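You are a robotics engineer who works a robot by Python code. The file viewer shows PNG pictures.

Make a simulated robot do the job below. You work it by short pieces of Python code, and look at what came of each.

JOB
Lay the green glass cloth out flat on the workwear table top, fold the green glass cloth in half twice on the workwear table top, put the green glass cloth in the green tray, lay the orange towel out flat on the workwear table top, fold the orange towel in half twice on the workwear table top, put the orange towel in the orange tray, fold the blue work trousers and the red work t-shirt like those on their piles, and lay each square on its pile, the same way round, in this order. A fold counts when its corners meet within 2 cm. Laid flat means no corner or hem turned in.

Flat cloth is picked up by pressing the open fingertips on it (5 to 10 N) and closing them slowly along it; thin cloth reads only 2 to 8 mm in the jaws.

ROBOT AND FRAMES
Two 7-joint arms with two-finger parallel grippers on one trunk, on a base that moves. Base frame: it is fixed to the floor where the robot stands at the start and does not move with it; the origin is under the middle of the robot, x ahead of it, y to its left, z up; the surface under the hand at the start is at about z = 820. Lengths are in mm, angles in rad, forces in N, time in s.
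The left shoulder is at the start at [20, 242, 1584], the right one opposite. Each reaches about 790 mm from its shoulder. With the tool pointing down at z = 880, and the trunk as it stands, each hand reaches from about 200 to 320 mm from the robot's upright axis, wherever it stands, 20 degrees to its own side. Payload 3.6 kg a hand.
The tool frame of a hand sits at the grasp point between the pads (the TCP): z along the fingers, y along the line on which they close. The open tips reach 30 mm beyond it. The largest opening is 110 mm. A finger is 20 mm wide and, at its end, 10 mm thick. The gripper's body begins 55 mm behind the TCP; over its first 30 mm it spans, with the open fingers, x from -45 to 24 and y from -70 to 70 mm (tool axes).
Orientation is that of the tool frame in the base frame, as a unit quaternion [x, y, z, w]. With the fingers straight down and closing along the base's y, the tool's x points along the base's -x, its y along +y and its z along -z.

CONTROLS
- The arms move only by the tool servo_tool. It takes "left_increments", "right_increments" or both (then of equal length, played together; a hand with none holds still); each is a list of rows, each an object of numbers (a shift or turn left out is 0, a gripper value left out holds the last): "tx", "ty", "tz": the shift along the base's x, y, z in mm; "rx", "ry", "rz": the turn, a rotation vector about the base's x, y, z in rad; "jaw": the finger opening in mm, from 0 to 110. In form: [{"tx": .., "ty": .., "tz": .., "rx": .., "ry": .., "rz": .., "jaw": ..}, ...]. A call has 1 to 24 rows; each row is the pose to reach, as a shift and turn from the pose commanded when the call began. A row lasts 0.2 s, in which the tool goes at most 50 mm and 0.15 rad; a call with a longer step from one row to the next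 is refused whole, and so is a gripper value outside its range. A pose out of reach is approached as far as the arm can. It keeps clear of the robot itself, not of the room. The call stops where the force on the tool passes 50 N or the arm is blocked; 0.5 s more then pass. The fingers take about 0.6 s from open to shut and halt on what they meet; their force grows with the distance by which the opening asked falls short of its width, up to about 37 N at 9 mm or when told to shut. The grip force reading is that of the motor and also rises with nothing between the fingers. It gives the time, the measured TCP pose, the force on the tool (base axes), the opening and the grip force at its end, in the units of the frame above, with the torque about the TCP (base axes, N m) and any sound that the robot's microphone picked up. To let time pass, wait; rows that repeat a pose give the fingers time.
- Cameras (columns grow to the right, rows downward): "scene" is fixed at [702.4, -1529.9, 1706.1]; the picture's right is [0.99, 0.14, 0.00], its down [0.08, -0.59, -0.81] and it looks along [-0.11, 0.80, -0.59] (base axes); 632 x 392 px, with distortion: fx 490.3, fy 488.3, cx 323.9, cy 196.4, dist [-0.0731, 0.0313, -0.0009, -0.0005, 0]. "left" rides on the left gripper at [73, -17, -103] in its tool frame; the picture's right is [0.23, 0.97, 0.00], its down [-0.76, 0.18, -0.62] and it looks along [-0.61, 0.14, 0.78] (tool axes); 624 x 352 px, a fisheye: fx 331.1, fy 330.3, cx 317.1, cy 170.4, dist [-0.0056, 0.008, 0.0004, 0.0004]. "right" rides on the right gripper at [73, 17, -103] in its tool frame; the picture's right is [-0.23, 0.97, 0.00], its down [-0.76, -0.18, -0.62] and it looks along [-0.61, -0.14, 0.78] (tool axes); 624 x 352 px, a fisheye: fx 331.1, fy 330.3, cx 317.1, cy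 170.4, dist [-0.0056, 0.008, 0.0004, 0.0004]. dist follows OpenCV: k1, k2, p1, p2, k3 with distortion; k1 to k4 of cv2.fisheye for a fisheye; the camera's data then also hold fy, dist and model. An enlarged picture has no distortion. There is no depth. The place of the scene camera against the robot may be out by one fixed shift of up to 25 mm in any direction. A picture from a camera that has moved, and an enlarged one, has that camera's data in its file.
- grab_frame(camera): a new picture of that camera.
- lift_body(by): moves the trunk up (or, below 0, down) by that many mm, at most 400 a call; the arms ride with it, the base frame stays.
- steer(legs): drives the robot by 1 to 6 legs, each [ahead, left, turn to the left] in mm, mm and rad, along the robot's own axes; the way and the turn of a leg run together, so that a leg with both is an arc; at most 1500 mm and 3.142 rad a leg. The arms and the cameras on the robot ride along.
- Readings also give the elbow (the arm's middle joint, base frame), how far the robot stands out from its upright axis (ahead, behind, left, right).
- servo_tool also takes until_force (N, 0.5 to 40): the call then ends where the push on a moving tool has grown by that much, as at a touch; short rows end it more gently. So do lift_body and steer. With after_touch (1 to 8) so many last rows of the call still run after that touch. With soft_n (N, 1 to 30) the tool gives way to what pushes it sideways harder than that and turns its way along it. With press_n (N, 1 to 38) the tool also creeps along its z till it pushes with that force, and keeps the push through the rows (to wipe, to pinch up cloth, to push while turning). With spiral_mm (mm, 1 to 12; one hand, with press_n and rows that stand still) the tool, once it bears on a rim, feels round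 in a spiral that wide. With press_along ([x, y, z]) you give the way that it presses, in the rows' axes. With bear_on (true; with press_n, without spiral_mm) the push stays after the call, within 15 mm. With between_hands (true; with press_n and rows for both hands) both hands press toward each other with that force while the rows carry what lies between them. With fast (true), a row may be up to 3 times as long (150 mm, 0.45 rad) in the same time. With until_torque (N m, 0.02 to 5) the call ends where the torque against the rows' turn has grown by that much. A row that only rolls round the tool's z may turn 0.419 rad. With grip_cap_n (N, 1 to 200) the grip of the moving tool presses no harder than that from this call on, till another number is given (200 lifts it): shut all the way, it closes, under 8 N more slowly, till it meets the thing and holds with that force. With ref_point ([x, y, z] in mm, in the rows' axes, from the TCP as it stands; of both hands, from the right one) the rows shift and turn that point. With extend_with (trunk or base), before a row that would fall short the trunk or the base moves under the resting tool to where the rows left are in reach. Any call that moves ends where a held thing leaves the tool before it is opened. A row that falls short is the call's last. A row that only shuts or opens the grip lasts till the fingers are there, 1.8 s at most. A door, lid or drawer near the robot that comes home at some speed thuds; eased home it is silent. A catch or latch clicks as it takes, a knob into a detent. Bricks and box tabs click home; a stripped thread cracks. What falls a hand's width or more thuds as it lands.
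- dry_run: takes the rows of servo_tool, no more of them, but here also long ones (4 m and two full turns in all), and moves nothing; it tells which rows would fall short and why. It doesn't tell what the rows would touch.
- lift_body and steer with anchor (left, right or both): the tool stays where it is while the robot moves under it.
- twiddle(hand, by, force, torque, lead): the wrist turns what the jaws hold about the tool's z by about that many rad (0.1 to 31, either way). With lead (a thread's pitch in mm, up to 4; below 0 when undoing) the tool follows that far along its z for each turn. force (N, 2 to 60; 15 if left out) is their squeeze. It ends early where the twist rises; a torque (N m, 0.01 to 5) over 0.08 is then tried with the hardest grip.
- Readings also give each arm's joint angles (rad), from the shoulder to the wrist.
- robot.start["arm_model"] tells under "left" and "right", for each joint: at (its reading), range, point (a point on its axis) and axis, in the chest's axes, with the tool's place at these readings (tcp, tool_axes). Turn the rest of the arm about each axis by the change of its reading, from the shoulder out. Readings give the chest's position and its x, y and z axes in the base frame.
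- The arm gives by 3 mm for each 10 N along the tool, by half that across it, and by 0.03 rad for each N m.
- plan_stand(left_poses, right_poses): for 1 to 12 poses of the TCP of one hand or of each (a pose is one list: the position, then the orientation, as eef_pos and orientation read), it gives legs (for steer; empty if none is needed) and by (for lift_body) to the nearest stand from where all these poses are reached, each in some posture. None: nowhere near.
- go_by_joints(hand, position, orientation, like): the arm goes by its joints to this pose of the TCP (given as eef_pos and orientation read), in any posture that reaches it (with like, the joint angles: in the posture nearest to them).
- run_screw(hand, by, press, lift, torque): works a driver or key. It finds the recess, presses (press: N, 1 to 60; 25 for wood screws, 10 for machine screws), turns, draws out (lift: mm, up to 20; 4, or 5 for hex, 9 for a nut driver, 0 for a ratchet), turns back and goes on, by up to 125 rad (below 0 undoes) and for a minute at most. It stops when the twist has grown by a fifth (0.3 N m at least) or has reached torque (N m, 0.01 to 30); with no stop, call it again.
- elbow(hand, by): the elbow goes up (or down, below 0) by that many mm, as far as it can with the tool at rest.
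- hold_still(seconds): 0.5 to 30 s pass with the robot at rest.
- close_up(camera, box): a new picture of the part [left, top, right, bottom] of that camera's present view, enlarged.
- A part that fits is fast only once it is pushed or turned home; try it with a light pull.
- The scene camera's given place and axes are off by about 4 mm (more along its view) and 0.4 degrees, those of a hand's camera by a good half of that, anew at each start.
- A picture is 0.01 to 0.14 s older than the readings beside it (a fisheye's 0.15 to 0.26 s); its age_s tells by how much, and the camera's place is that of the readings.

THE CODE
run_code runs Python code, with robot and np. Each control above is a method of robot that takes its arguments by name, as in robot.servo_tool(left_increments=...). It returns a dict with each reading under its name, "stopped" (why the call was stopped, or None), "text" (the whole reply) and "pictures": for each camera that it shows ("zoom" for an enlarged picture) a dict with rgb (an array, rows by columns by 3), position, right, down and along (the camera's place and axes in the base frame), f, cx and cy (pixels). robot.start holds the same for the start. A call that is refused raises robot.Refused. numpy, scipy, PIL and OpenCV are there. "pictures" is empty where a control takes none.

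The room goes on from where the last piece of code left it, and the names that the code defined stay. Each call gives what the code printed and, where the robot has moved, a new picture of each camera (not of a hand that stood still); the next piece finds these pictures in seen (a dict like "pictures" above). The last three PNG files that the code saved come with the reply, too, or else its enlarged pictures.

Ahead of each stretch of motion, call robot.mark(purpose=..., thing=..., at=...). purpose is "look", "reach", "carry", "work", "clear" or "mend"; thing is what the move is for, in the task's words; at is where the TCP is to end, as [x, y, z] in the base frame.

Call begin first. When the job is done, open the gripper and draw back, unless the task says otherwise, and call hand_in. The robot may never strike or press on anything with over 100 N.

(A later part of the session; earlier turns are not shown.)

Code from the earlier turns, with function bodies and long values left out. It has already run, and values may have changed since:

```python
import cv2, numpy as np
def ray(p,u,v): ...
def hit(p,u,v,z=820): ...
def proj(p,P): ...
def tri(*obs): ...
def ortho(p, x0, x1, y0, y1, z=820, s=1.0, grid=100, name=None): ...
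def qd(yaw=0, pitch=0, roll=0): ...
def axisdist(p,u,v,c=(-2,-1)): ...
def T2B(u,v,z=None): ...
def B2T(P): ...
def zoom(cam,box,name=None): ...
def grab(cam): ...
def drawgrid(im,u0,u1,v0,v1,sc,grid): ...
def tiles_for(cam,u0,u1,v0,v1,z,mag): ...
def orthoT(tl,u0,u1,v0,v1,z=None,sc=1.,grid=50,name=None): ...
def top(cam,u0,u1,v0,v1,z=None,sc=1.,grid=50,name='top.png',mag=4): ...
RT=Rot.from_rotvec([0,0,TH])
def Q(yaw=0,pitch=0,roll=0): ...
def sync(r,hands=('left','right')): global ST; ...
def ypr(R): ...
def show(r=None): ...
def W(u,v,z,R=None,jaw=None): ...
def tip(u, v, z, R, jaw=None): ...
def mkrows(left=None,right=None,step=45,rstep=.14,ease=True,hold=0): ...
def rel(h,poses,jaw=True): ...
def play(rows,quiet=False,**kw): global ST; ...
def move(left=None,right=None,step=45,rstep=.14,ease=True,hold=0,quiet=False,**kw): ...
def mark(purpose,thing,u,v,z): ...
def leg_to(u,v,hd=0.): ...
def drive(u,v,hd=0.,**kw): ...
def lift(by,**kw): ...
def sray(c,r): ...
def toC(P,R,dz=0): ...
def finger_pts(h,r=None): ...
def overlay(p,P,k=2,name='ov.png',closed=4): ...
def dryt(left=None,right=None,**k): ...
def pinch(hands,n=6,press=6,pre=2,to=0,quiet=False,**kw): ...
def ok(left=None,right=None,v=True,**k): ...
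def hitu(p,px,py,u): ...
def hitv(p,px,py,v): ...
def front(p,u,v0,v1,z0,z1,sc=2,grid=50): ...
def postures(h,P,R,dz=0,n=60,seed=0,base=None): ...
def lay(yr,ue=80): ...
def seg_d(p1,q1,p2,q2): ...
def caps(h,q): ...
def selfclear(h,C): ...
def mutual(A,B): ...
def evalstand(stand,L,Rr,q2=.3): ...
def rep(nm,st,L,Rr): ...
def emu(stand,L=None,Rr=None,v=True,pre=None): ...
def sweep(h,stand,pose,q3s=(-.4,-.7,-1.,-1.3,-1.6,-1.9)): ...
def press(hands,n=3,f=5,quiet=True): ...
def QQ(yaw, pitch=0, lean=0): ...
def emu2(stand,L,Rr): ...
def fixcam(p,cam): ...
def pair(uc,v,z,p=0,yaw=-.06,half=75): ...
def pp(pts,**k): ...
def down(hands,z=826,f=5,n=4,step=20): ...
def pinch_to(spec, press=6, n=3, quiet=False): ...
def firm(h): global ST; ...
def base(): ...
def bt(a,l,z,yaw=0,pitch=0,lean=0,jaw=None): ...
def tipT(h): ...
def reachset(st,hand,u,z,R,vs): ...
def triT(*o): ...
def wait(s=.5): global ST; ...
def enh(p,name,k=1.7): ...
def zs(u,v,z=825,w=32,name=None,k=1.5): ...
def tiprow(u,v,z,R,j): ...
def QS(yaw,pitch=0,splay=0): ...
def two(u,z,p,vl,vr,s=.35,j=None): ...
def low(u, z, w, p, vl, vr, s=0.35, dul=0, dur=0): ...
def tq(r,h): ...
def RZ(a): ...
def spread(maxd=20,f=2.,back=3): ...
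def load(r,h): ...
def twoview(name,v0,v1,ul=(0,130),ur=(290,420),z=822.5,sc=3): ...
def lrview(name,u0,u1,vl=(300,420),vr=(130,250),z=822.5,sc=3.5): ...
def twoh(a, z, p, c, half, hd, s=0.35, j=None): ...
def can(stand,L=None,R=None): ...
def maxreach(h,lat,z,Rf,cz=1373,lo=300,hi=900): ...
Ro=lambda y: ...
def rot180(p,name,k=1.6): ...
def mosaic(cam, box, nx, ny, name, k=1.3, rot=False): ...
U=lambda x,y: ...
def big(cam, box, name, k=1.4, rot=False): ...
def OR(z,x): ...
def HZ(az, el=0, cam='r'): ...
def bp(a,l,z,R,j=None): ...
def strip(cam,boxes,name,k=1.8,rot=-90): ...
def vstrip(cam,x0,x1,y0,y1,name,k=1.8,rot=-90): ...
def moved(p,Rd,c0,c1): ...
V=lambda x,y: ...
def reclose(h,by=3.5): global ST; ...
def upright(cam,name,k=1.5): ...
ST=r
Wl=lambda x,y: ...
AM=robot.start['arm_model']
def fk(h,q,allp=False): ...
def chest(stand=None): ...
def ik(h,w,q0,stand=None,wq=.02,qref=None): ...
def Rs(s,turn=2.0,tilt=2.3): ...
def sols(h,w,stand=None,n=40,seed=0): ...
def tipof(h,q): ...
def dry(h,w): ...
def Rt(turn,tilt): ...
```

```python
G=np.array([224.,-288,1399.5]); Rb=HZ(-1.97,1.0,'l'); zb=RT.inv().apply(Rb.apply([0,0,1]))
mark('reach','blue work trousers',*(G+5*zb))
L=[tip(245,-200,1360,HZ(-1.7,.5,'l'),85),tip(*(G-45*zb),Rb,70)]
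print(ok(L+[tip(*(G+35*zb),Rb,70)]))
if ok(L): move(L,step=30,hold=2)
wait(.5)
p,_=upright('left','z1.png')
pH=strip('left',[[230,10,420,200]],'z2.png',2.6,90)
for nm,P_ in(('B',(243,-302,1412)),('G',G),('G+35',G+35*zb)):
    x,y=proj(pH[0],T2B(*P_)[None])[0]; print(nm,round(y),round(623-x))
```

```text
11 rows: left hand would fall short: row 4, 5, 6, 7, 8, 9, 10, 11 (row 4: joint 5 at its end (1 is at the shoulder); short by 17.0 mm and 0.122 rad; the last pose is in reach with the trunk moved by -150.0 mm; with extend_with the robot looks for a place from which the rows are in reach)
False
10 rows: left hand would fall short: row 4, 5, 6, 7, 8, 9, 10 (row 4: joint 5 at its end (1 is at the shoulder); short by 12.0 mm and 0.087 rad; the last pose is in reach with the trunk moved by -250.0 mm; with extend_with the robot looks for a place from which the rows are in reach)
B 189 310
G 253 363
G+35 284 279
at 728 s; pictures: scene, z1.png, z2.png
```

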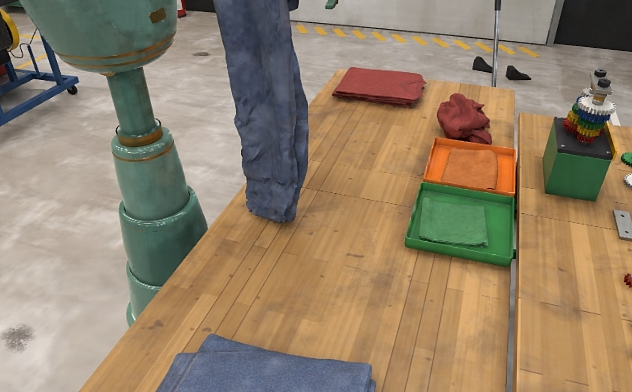

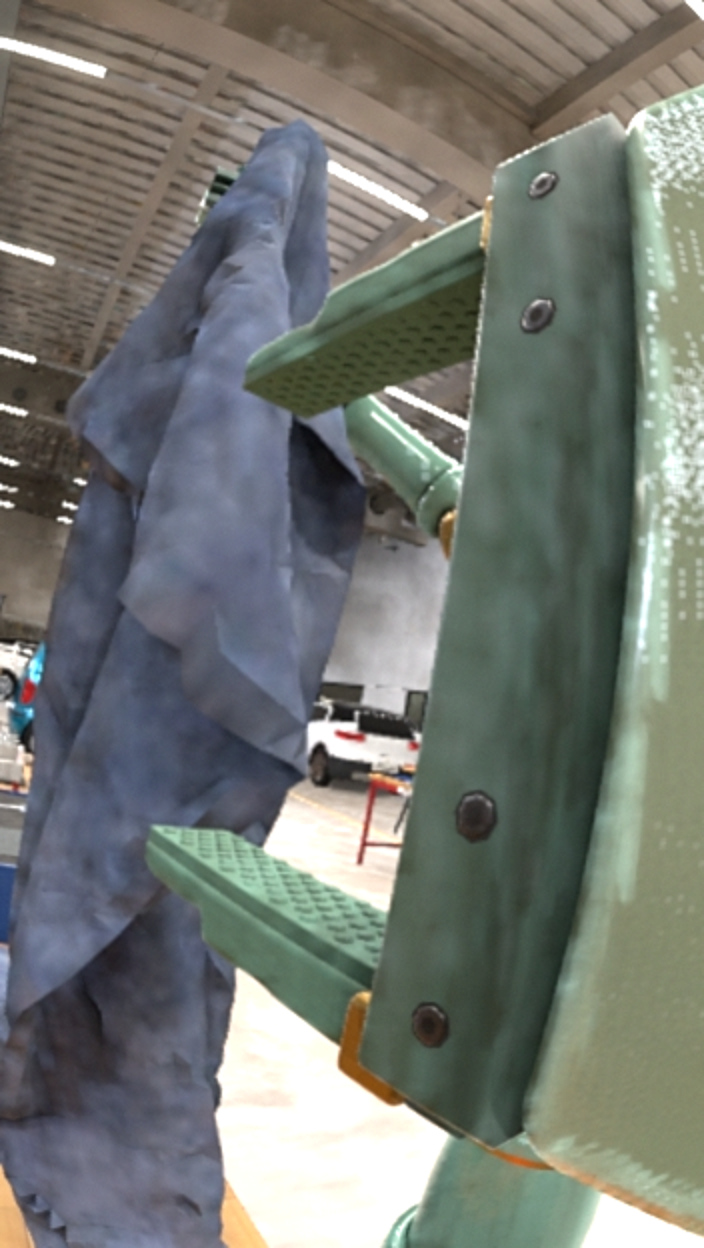

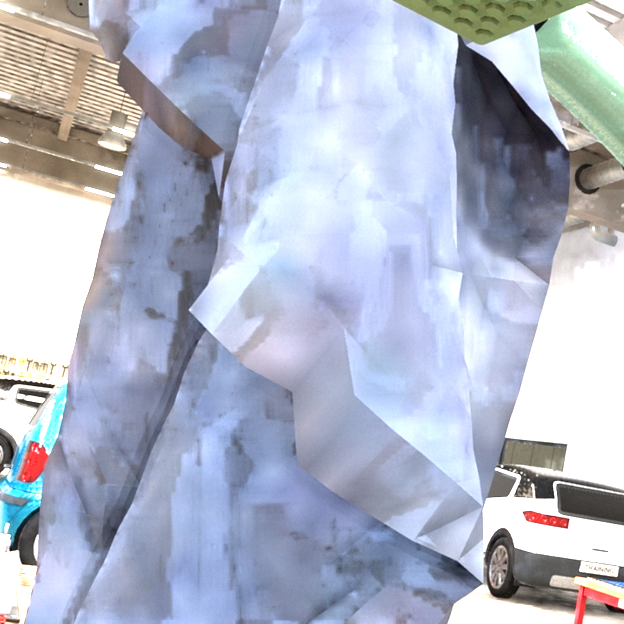

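```python
ql=np.array(ST['left_joint angles']); print(ql, np.round(AM['left']['range'],2).tolist())
def sols2(h,w,stand=None,n=30,seed=0):
    rg=np.array(AM[h]['range']); rs=np.random.RandomState(seed); out=[]
    for i in range(n):
        q0=rs.uniform(rg[:,0],rg[:,1])*.8; q0[:4]=[rs.uniform(.3,1.8),rs.uniform(0,1.),rs.uniform(-1.4,.3),1.5]
        qr=q0.copy(); qr[:3]=[.9,.4,-.5]
        q,e1,e2=ik(h,w,q0,stand,wq=.002,qref=qr)
        if e1<1.5 and e2<.015 and all(np.abs(q-o).max()>.45 for o in out): out.append(q)
    return out
for az,el,cam in[(-1.97,1.0,'l'),(-1.97,1.0,'r'),(-1.7,.85,'l'),(-1.7,.85,'r')]:
    print(az,el,cam)
    for q in sols2('left',tip(*(G+35*zb),HZ(az,el,cam))): print('   ',q.round(2))
```

```text
[ 0.5   0.34  0.24  1.13  2.53 -2.17 -2.24] [[-1.15, 2.97], [-0.4, 2.57], [-2.57, 2.57], [0.03, 2.51], [-2.86, 2.86], [-2.86, 2.86], [-3.0, 3.0]]
-1.97 1.0 l
-1.97 1.0 r
-1.7 0.85 l
    [ 0.74  0.15 -0.83  0.55 -0.87  2.27 -1.24]
    [ 0.73  0.15 -0.82  0.55 -2.38 -2.27 -2.73]
    [ 0.66  0.02 -0.24  0.55 -1.47  2.36 -1.13]
    [ 0.9   0.22 -1.51  0.55 -0.33  2.35 -1.48]
    [ 0.66  0.02 -0.23  0.55 -2.85 -2.37 -2.5 ]
    [ 0.97  0.21 -1.79  0.55 -1.41 -2.44 -2.86]
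-1.7 0.85 r
    [ 0.87  0.22 -1.41  0.55 -1.81 -2.33  0.29]
    [ 0.73  0.15 -0.8   0.55 -2.39 -2.27  0.42]
    [ 0.98  0.21 -1.84  0.55 -1.35 -2.46  0.28]
    [ 0.85  0.21 -1.32  0.55 -0.47  2.31  1.74]
    [ 0.67  0.06 -0.39  0.55 -1.31  2.33  1.99]
    [ 1.07  0.17 -2.22  0.55 -0.85 -2.67  0.39]
    [ 0.98  0.21 -1.82  0.55 -0.13  2.45  1.52]
at 728 s; pictures: none, as the robot has not moved
```

```python
mark('mend','blue work trousers',215,-480,1880)
w1=[tip(168,-520,1730,HZ(1.3,-.05,2.7)),tip(120,-620,1480,HZ(.95,0,'r')),tip(135,-620,1410,HZ(.7,-.3,1.2)),tip(185,-590,1400,HZ(.45,-.6,.4))]
for w2 in([tip(230,-540,1500,HZ(.36,-.55,'d')),tip(260,-500,1700,HZ(.4,-.25,'d')),tip(250,-480,1900,HZ(.45,0,'d'))],):
    print(dry('right',w1),dry('right',w1+w2))
```

```text
(24, 'every row is in reach') (36, 'right hand would fall short: row 16, 17, 18 (row 16: joint 5, 7 at its end (1 is at the shoulder); short by 1.0 mm and 0.052 rad; another posture of the arm reaches the l')
at 728 s; pictures: scene
```

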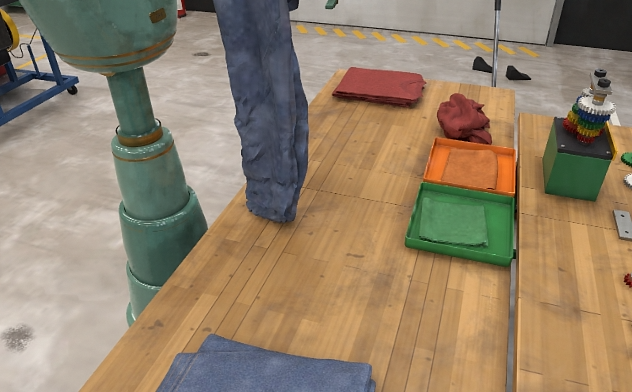

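```python
move(None,w1,step=40,hold=1); print(ST['right_joint angles'])
wait(.5)
big('scene',[130,0,400,330],'z3.png',1.6)
```

```text
L T [ 236.5 -110.1 1396.2] ypr [-2.97  0.    1.57] F [ 0.1 -0.5  1. ] w 99.5 gf 0.1 elb [ -69.  -27. 1382.]
R T [ 163.5 -599.  1419.2] ypr [ 1.09  0.85 -0.52] F [ 0.   0.5 -3.8] w 5.5 gf 22.6 elb [-152. -899. 1509.]
base [-251.8 -377.1] 0.0 chest z 1624.5 t 733.9 stopped None
  > right joints allow a turn about the tool's z of: [3.142, -4.014] | stops so far: 1
[0.476, 1.162, -0.747, 2.382, 0.826, -1.047, 0.646]
at 736 s; pictures: scene, right, z3.png
```

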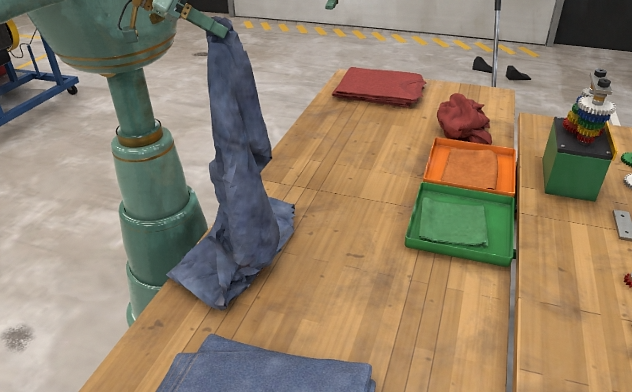

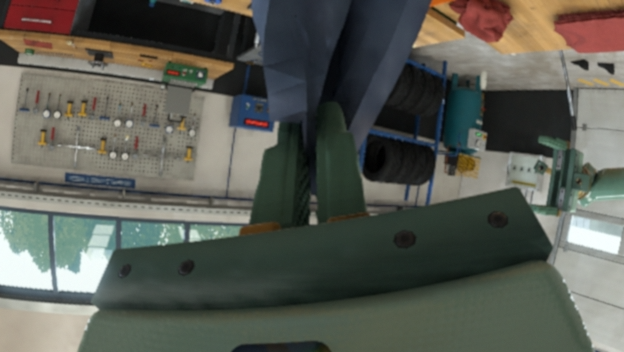

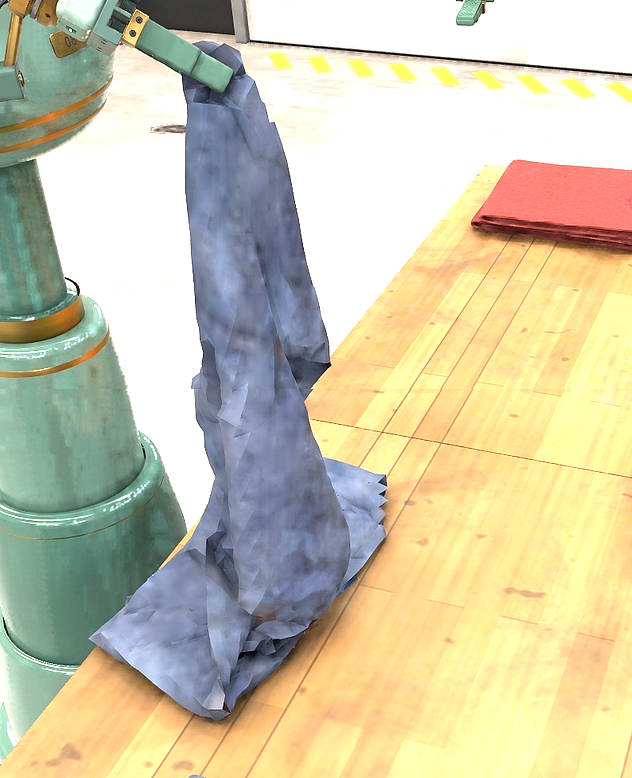

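```python
mark('carry','blue work trousers',225,-490,1900)
w2=[tip(235,-520,1450,HZ(.45,-.45,.15)),tip(265,-470,1560,HZ(.45,-.2,'d'))]
w3=[tip(265,-470,1720,HZ(.45,0,'d')),tip(250,-480,1900,HZ(.45,.15,'d'))]
print(dry('right',w2),dry('right',w2+w3))
move(None,w2,step=40,quiet=True); print(ST['right_joint angles'],np.round(B2T(ST['right_elbow'])),dry('right',w3))
```

```text
(6, 'every row is in reach') (14, 'every row is in reach')
[0.738, 0.579, -0.674, 2.257, 0.681, -1.318, 1.037] [ -33. -775. 1442.] (9, 'every row is in reach')
at 739 s; pictures: scene, right
```

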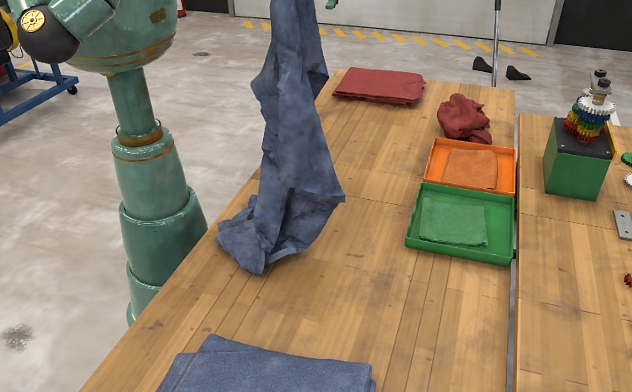

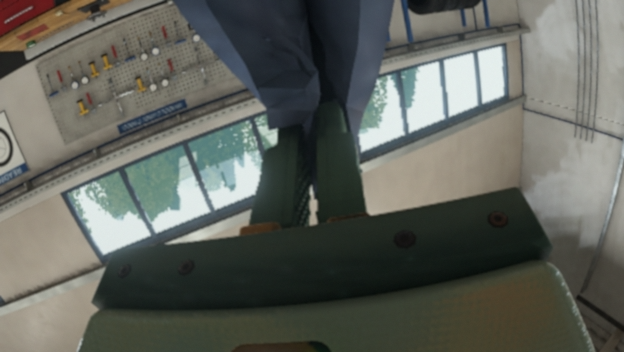

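```python
L=[tip(235,-140,1430,HZ(-1.35,0,'l'),100),tip(230,-140,1480,HZ(-1.3,0,'l'),100)]
if ok(L,w3): move(L,w3,step=35,hold=1); print(ST['right_joint angles'])
wait(5)
p,_=upright('left','z1.png')
big('scene',[200,0,400,240],'z3.png',1.6)
```

```text
L T [ 222.8 -109.5 1479. ] ypr [-2.87 -0.    1.57] F [ 0.8 -0.3 -0.3] w 99.5 gf 0.1 elb [ -85.  -15. 1376.]
R T [ 222.8 -490.8 1897.4] ypr [-2.69  1.42 -3.14] F [-0.8  0.1 -6.6] w 6.0 gf 22.8 elb [  59. -722. 1625.]
base [-251.8 -377.1] 0.0 chest z 1626.9 t 745.2 stopped None
  > left joints allow a turn about the tool's z of: [1.571, -5.585] | right joints allow a turn about the tool's z of: [2.443, -5.411] | stops so far: 1
[1.473, 0.386, -0.489, 1.979, 1.045, -1.573, 1.066]
at 752 s; pictures: scene, right, left, z1.png, z3.png
```

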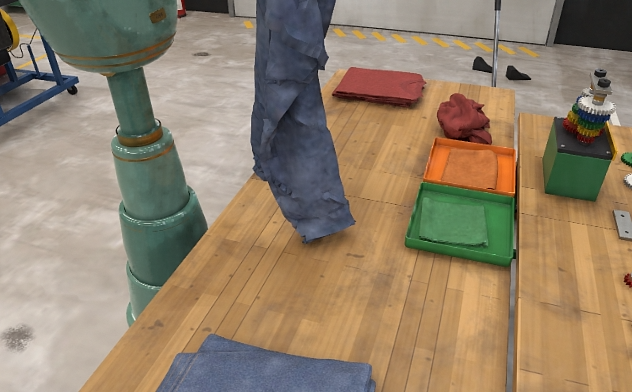

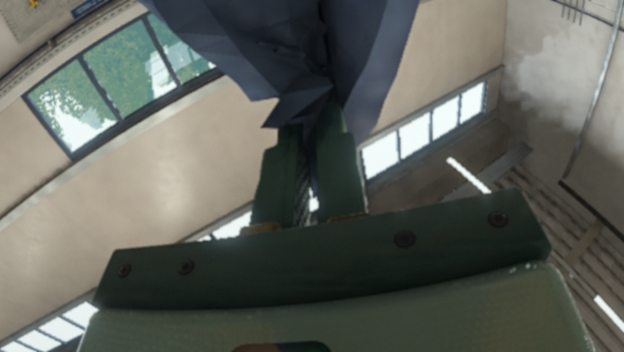

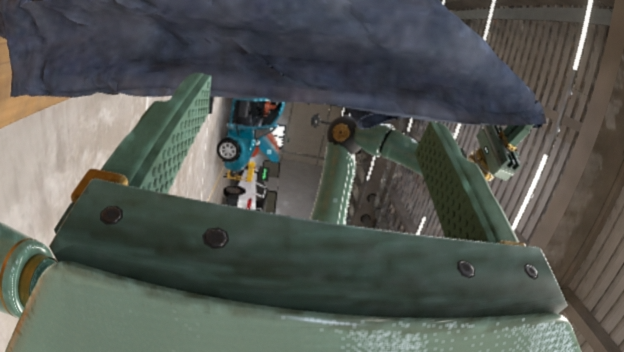

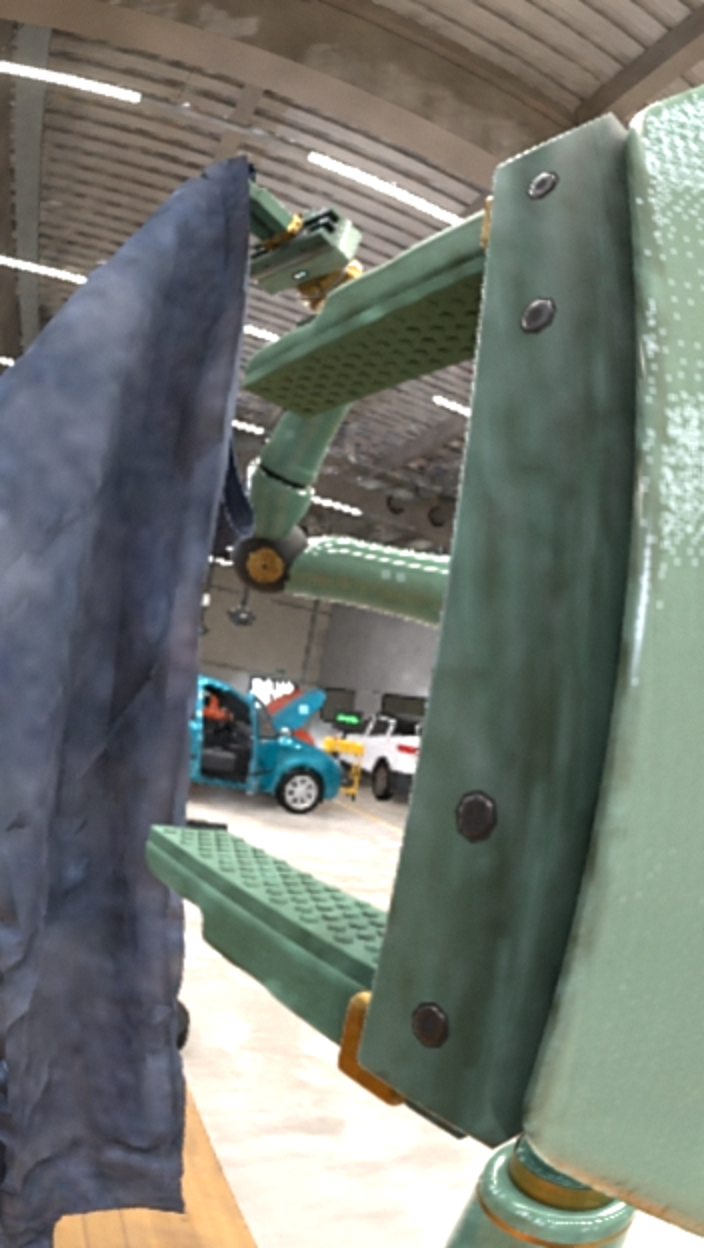

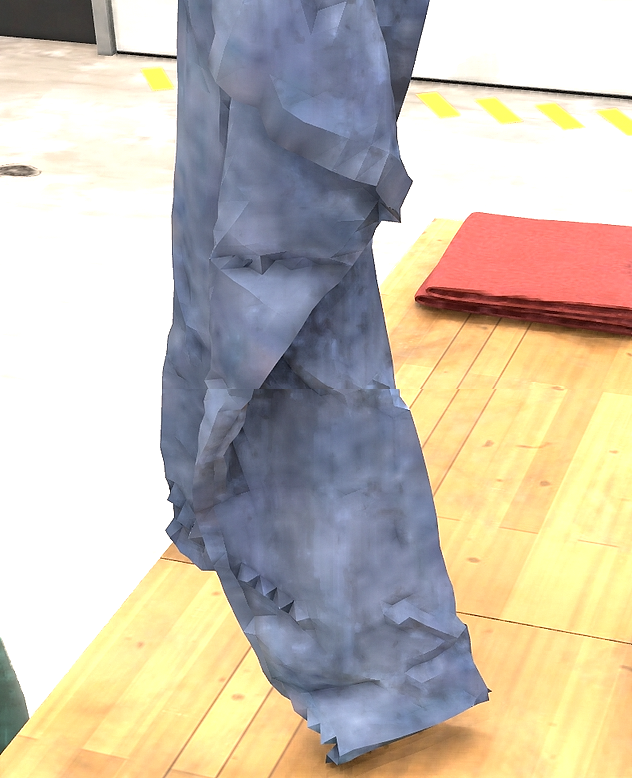

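```python
mark('work','blue work trousers',230,-440,1930)
R=[tip(252,-460,1920,HZ(.4,.15,-.8)),tip(255,-440,1935,HZ(.3,.15,'l'))]
L=[tip(200,-130,1480,HZ(-1.1,0,'l'),100),tip(170,-130,1470,HZ(-.95,0,'l'),100)]
if ok(L,R): move(L,R,step=20,rstep=.1,hold=1); print(ST['right_joint angles'])
wait(6)
p,_=upright('left','z1.png')
big('scene',[200,0,400,240],'z3.png',1.6)
```

```text
L T [ 152.2 -102.7 1469. ] ypr [-2.53 -0.    1.57] F [ 0.   0.  -0.6] w 99.5 gf 0.1 elb [-182.  -67. 1328.]
R T [ 227.4 -446.7 1932.1] ypr [-1.27  0.01  1.72] F [-0.5 -0.2 -5.7] w 6.0 gf 23.5 elb [  75. -569. 1621.]
base [-251.8 -377.1] 0.0 chest z 1627.3 t 756.9 stopped None
  > left joints allow a turn about the tool's z of: [1.571, -5.934] | right joints allow a turn about the tool's z of: [0.873, -6.283] | stops so far: 1
[1.463, -0.143, -0.26, 1.843, 0.695, -1.883, 2.428]
at 765 s; pictures: scene, right, left, z1.png, z3.png
```

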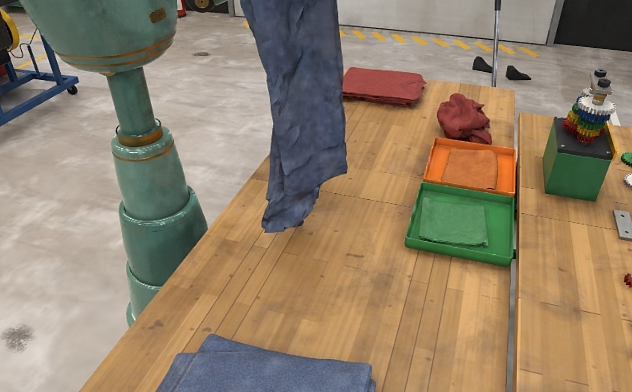

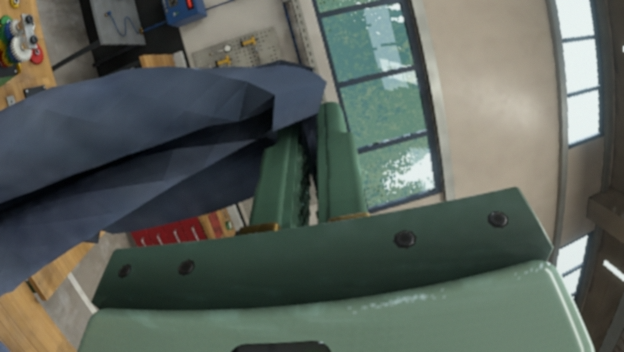

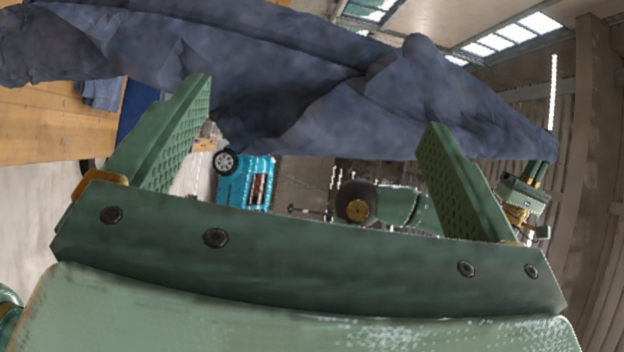

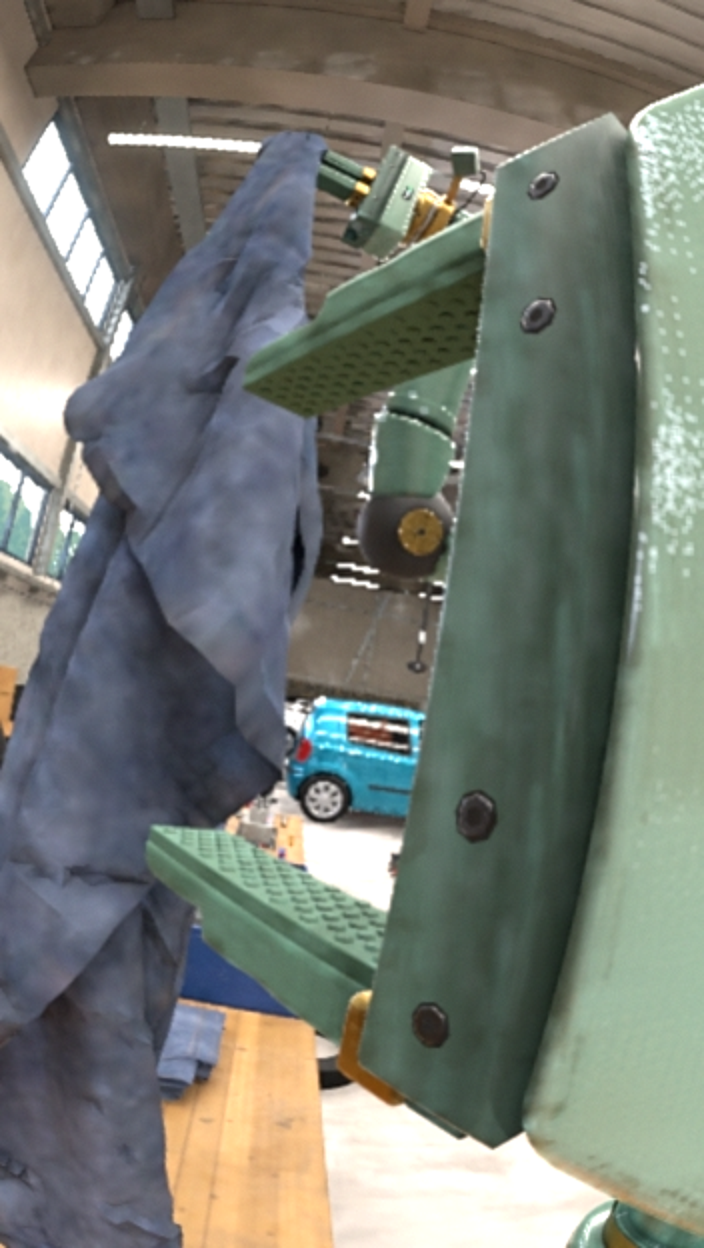

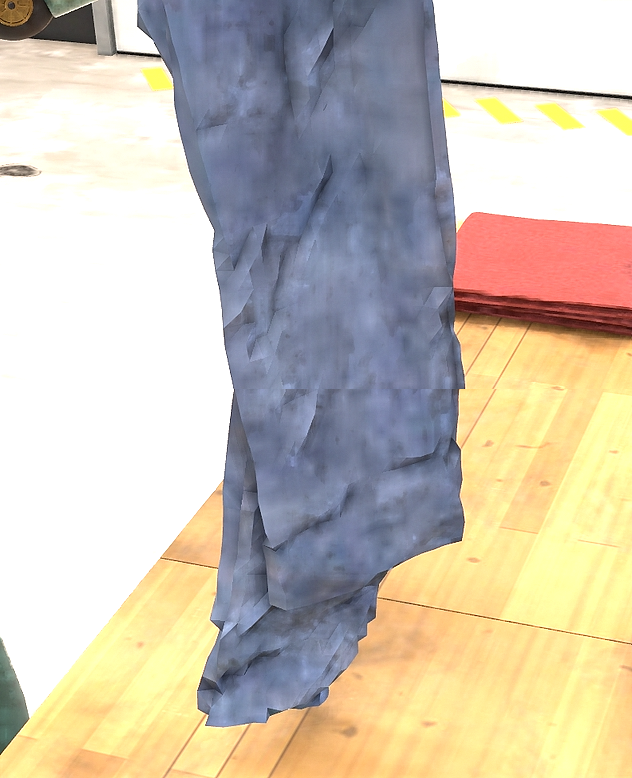

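```python
R=[tip(254,-445,1935,HZ(.35,.15,-1.2)),tip(253,-450,1935,HZ(.4,.15,-.9))]
L=[tip(165,-160,1490,HZ(-1.05,0,-.8),90),tip(165,-190,1500,HZ(-1.15,-.05,'d'),80)]
if ok(L,R): move(L,R,step=20,rstep=.12,hold=1)
wait(6)
p,_=upright('left','z1.png')
big('scene',[200,0,400,120],'z3.png',1.6)
```

```text
L T [ 150.4 -161.  1501.7] ypr [-1.14  1.52 -0.01] F [-0.5 -0.6  0.2] w 79.8 gf 0.1 elb [-179.   30. 1366.]
R T [ 224.7 -459.4 1931.6] ypr [-1.28  0.67  1.75] F [-0.2 -1.1 -6.9] w 6.1 gf 23.2 elb [  79. -636. 1637.]
base [-251.8 -377.1] 0.0 chest z 1627.1 t 773.1 stopped None
  > left joints allow a turn about the tool's z of: [3.316, -4.363] | right joints allow a turn about the tool's z of: [1.571, -6.109] | stops so far: 1
at 781 s; pictures: scene, right, left, z1.png, z3.png
```

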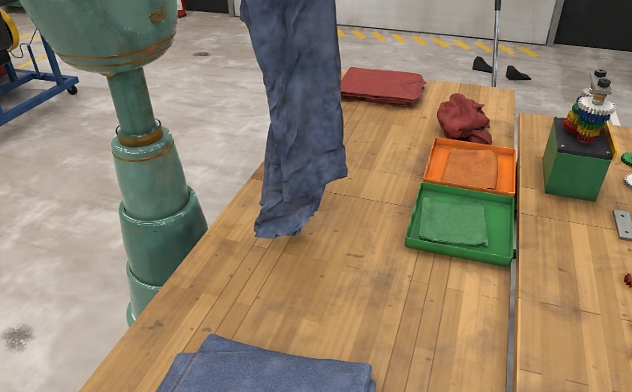

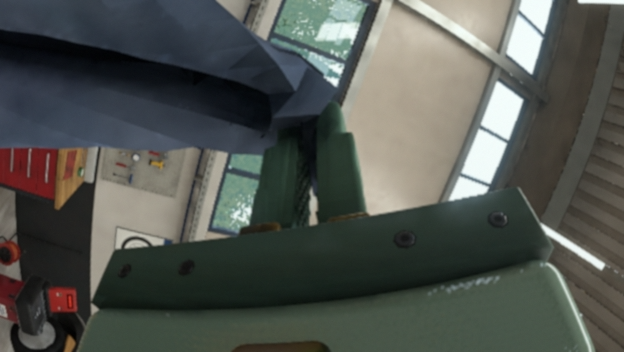

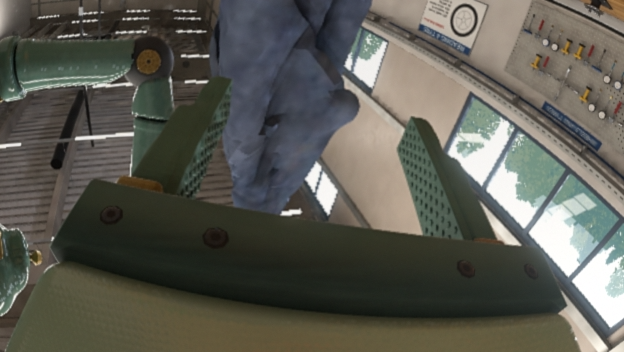

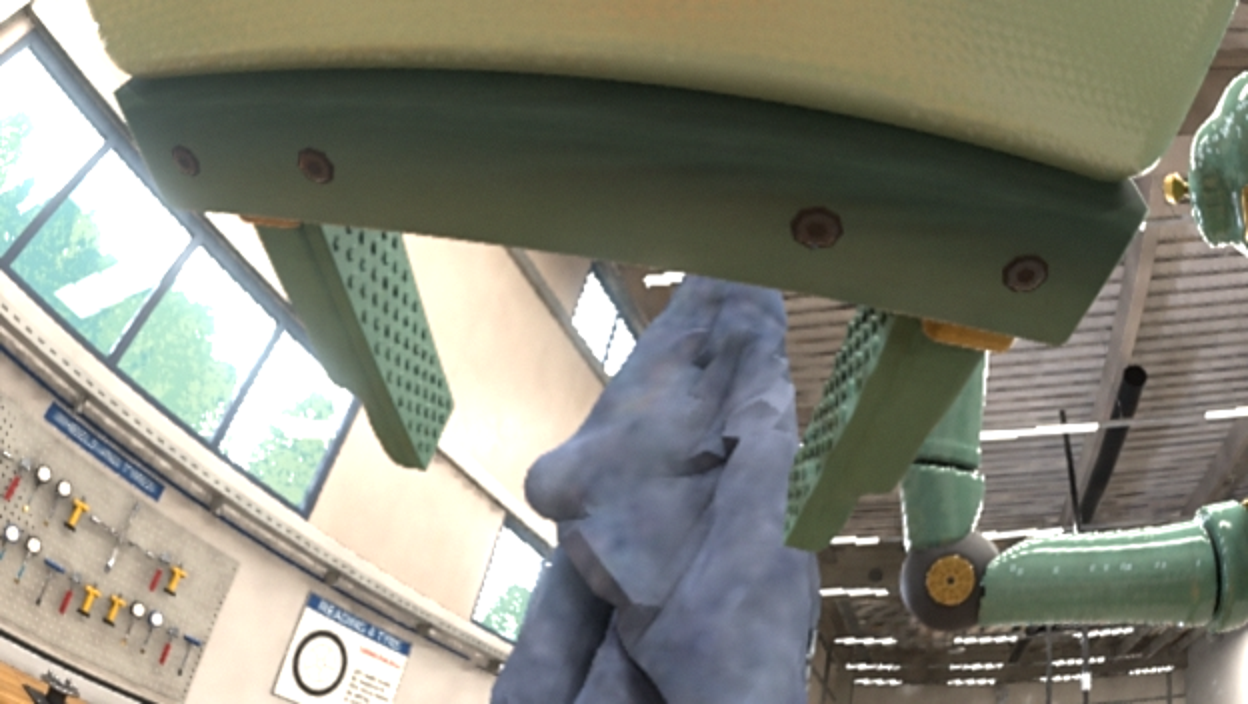

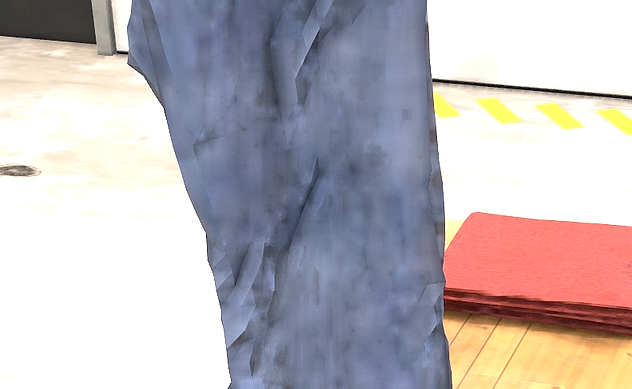

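```python
R=[tip(252,-450,1935,HZ(.85,.15,-.9)),tip(250,-450,1935,HZ(1.3,.15,-.9))]
L=[tip(170,-190,1480,HZ(-1.15,-.15,'d'),80),tip(175,-195,1460,HZ(-1.2,-.25,'d'),80)]
if ok(L,R): move(L,R,step=20,rstep=.1,hold=1); print(ST['right_joint angles'])
wait(6)
p,_=upright('left','z1.png')
pI=zoom('left',[220,10,400,190]); rot180(pI,'z2.png',2.4)
```

```text
L T [ 163.  -165.5 1468.6] ypr [-1.2   1.32  0.  ] F [-0.4  0.2 -0.1] w 79.8 gf 0.0 elb [-158.   45. 1386.]
R T [ 241.5 -476.8 1931.8] ypr [-0.39  0.66  1.76] F [-0.1  0.6 -6.2] w 6.1 gf 22.3 elb [  79. -664. 1635.]
base [-251.8 -377.1] 0.0 chest z 1627.1 t 787.7 stopped None
  > left joints allow a turn about the tool's z of: [3.316, -4.363] | right joints allow a turn about the tool's z of: [2.443, -4.189] | stops so far: 1
[1.511, 0.143, -0.068, 1.333, 1.974, -1.567, 1.066]
at 796 s; pictures: scene, right, left, z1.png, z2.png
```

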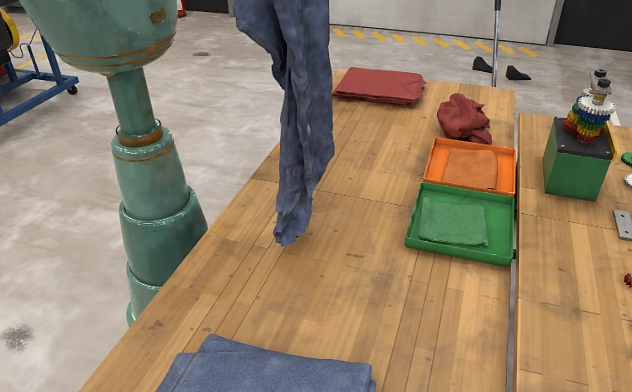

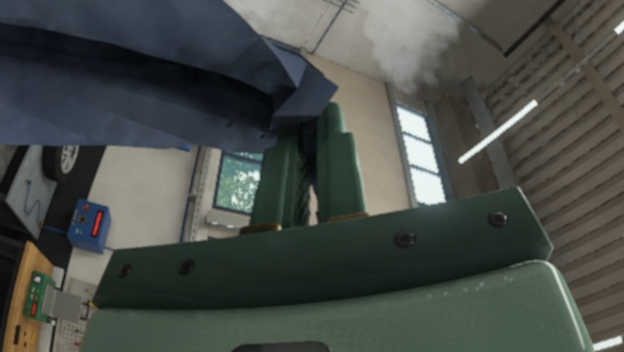

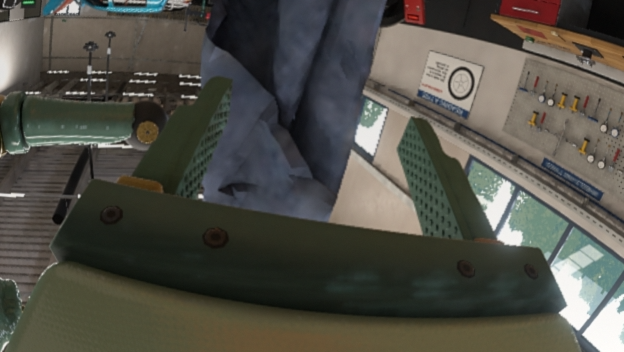

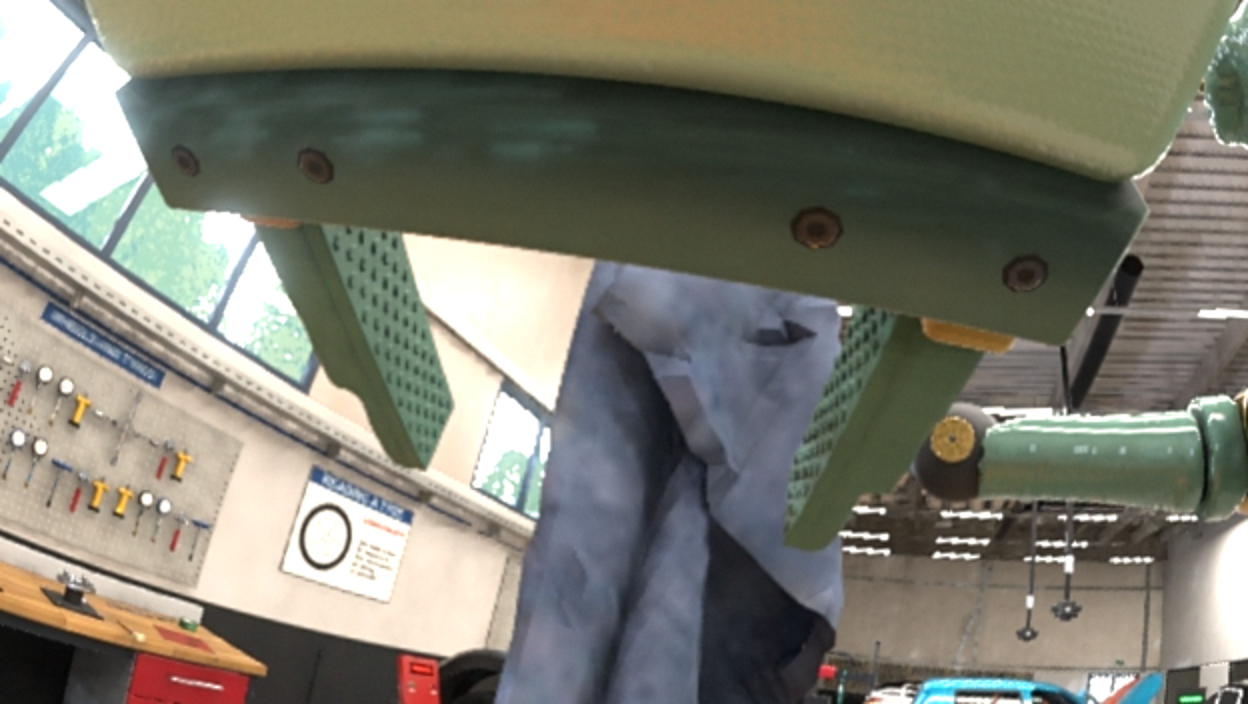

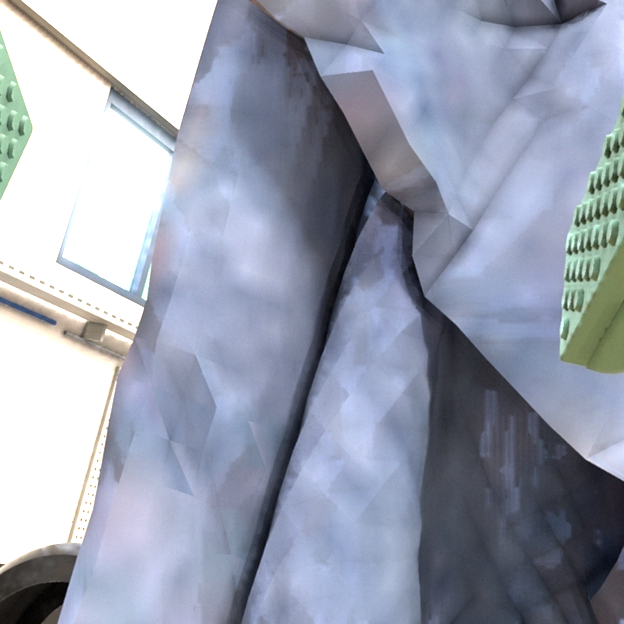

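```python
print(B2T(hit(pI,*U(425,297),1517)),B2T(hit(pI,*U(425,297),1500)),B2T(hit(pI,*U(425,297),1535)))
print(B2T(pI['position']))
```

```text
[ 245.35 -459.52 1517.  ] [ 220.03 -387.38 1500.  ] [ 272.16 -535.91 1535.  ]
[ 107.42  -66.48 1424.38]
at 796 s; pictures: none, as the robot has not moved
```

```python
mark('reach','blue work trousers',225,-260,1505)
L=[tip(232,-255,1495,HZ(-1.5,-.25,'d'),80)]
if ok(L): move(L,step=25,hold=2)
wait(.5)
pJ=zoom('left',[210,0,410,200]); rot180(pJ,'z2.png',2.4)
p,_=upright('left','z1.png')
```

```text
L T [ 228.7 -222.9 1505.8] ypr [-1.52  1.32  0.01] F [-0.8  0.5  0.5] w 79.8 gf 0.0 elb [ -43.   10. 1426.]
R T [ 241.  -476.5 1932. ] ypr [-0.39  0.66  1.76] F [-0.5  0.6 -6.3] w 6.1 gf 22.8 elb [  79. -664. 1635.]
base [-251.8 -377.1] 0.0 chest z 1627.0 t 797.9 stopped None
  > left joints allow a turn about the tool's z of: [3.142, -4.014] | stops so far: 1
at 800 s; pictures: scene, left, z2.png, z1.png
```

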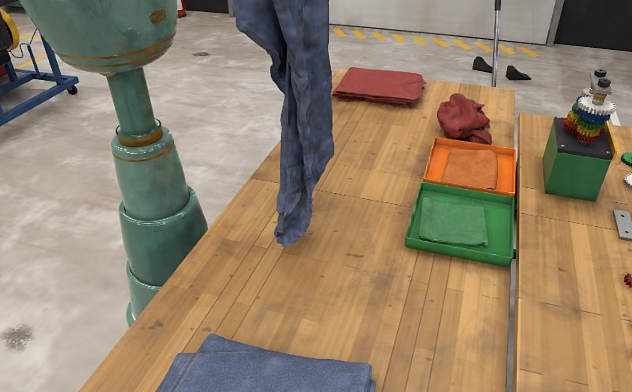

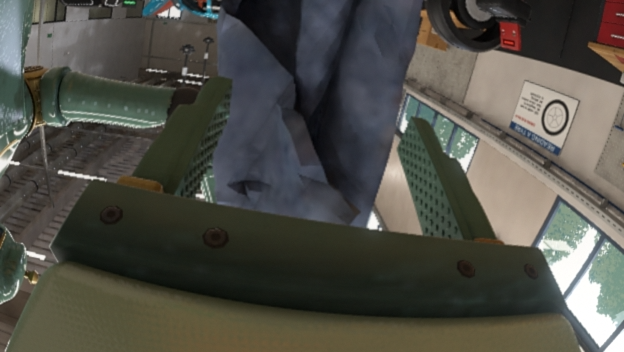

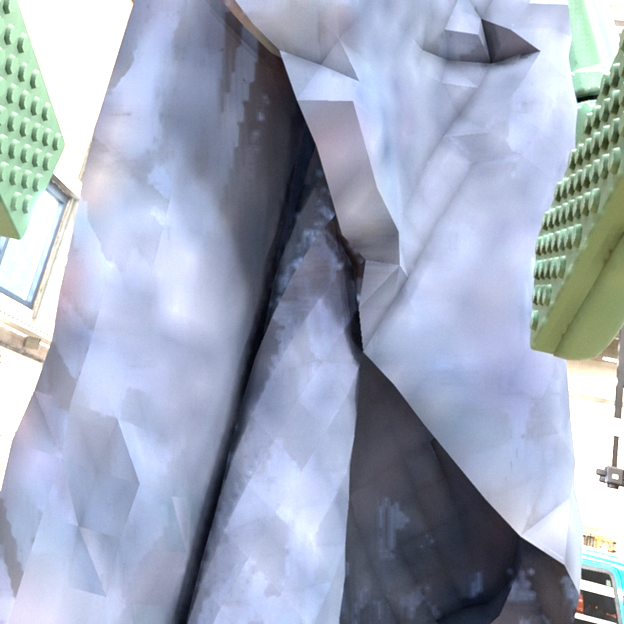

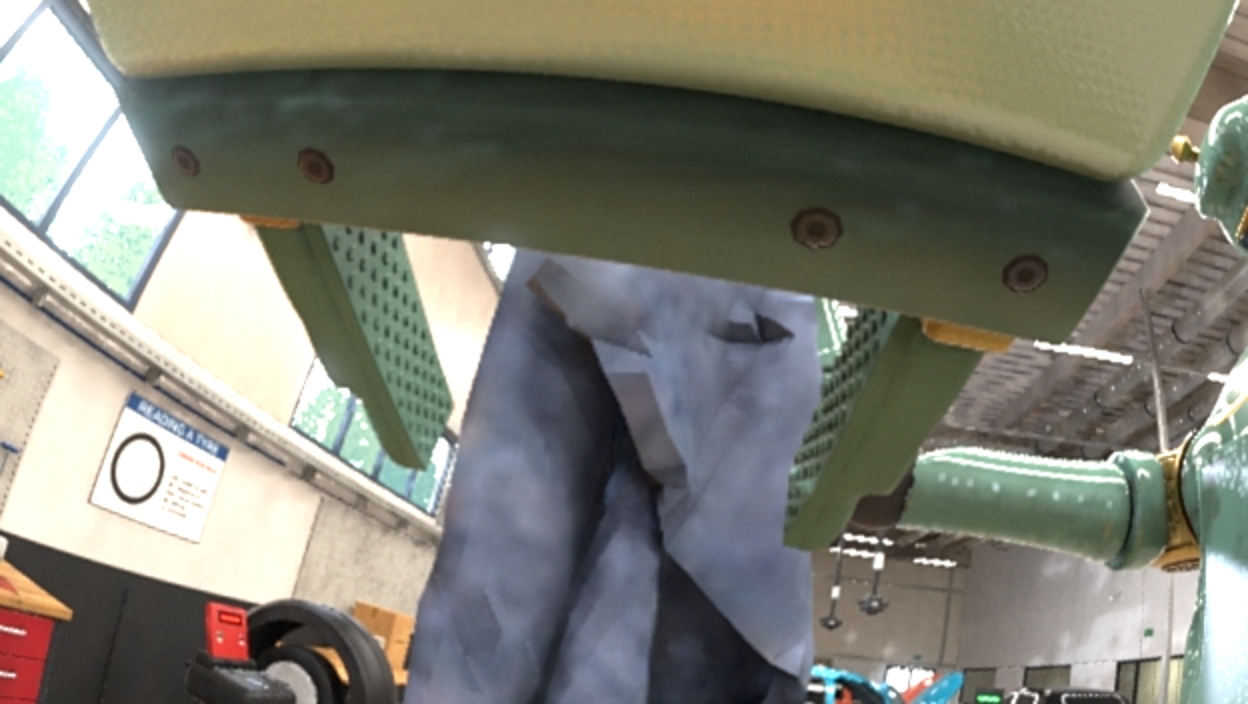

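```python
for nm,a,b in[('low pt',(425,297),(364,351)),('lp2',(470,228),(406,275)),('lp3',(450,215),(399,264)),('lp4',(414,212),(365,262)),('band top r',(372,71),(353,101)),('band top l',(322,76),(300,100)),('kink',(305,38),(281,51)),('tri',(383,52),(360,80)),('hole tip',(605,5),(540,50)),('seam pt',(586,457),(522,538))]:
    print(nm,triT((pI,*U(*a)),(pJ,*U(*b))))
print(tipT('right'))
```

```text
low pt (array([ 227.8, -409.8, 1505.5]), array([0.2, 0.2]))
lp2 (array([ 219.2, -421. , 1535.1]), array([0.2, 0.2]))
lp3 (array([ 221.2, -402.3, 1533.6]), array([0., 0.]))
lp4 (array([ 231.1, -392.7, 1530.1]), array([0.3, 0.3]))
band top r (array([ 239.7, -353.4, 1566.1]), array([0.4, 0.4]))
band top l (array([ 253.5, -345.3, 1560.1]), array([0.7, 0.7]))
kink (array([ 261.6, -342.4, 1573.1]), array([0.8, 0.8]))
tri (array([ 239.7, -359.2, 1576. ]), array([0.2, 0.2]))
hole tip (array([ 183.2, -437.6, 1637.9]), array([0.8, 0.8]))
seam pt (array([ 171.6, -427.6, 1463.8]), array([0.5, 0.5]))
[ 249.42 -448.22 1936.46]
at 800 s; pictures: none, as the robot has not moved
```

```python
mark('work','blue work trousers',200,-450,1935)
R=[tip(220,-435,1935,HZ(1.7,.15,-.75)),tip(190,-420,1935,HZ(2.1,.15,-.6))]
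L=[tip(238,-245,1490,HZ(-1.7,-.25,'d'),80),tip(240,-245,1485,HZ(-1.9,-.25,'d'),80)]
if ok(L,R): move(L,R,step=15,rstep=.1,hold=1); print(ST['right_joint angles'],ST['left_joint angles'])
wait(6)
pI=zoom('left',[210,0,410,200]); rot180(pI,'z2.png',2.4)
p,_=upright('left','z1.png')
```

```text
L T [ 249.6 -215.4 1491.8] ypr [-1.89  1.32 -0.  ] F [-1.6 -0.1 -0.4] w 79.8 gf 0.0 elb [  23.  -21. 1488.]
R T [ 203.5 -443.2 1932.4] ypr [0.32 0.96 1.83] F [-0.1 -1.3 -6.6] w 5.9 gf 23.0 elb [  54. -608. 1744.]
base [-251.8 -377.1] 0.0 chest z 1627.8 t 803.3 stopped None
  > left joints allow a turn about the tool's z of: [2.967, -3.491] | right joints allow a turn about the tool's z of: [2.269, -4.014] | stops so far: 1
[1.862, -0.061, 0.19, 0.4, 2.763, -2.419, 0.75] [0.981, 0.419, -0.464, 0.993, 2.852, -2.295, -0.52]
at 811 s; pictures: scene, right, left, z2.png, z1.png
```

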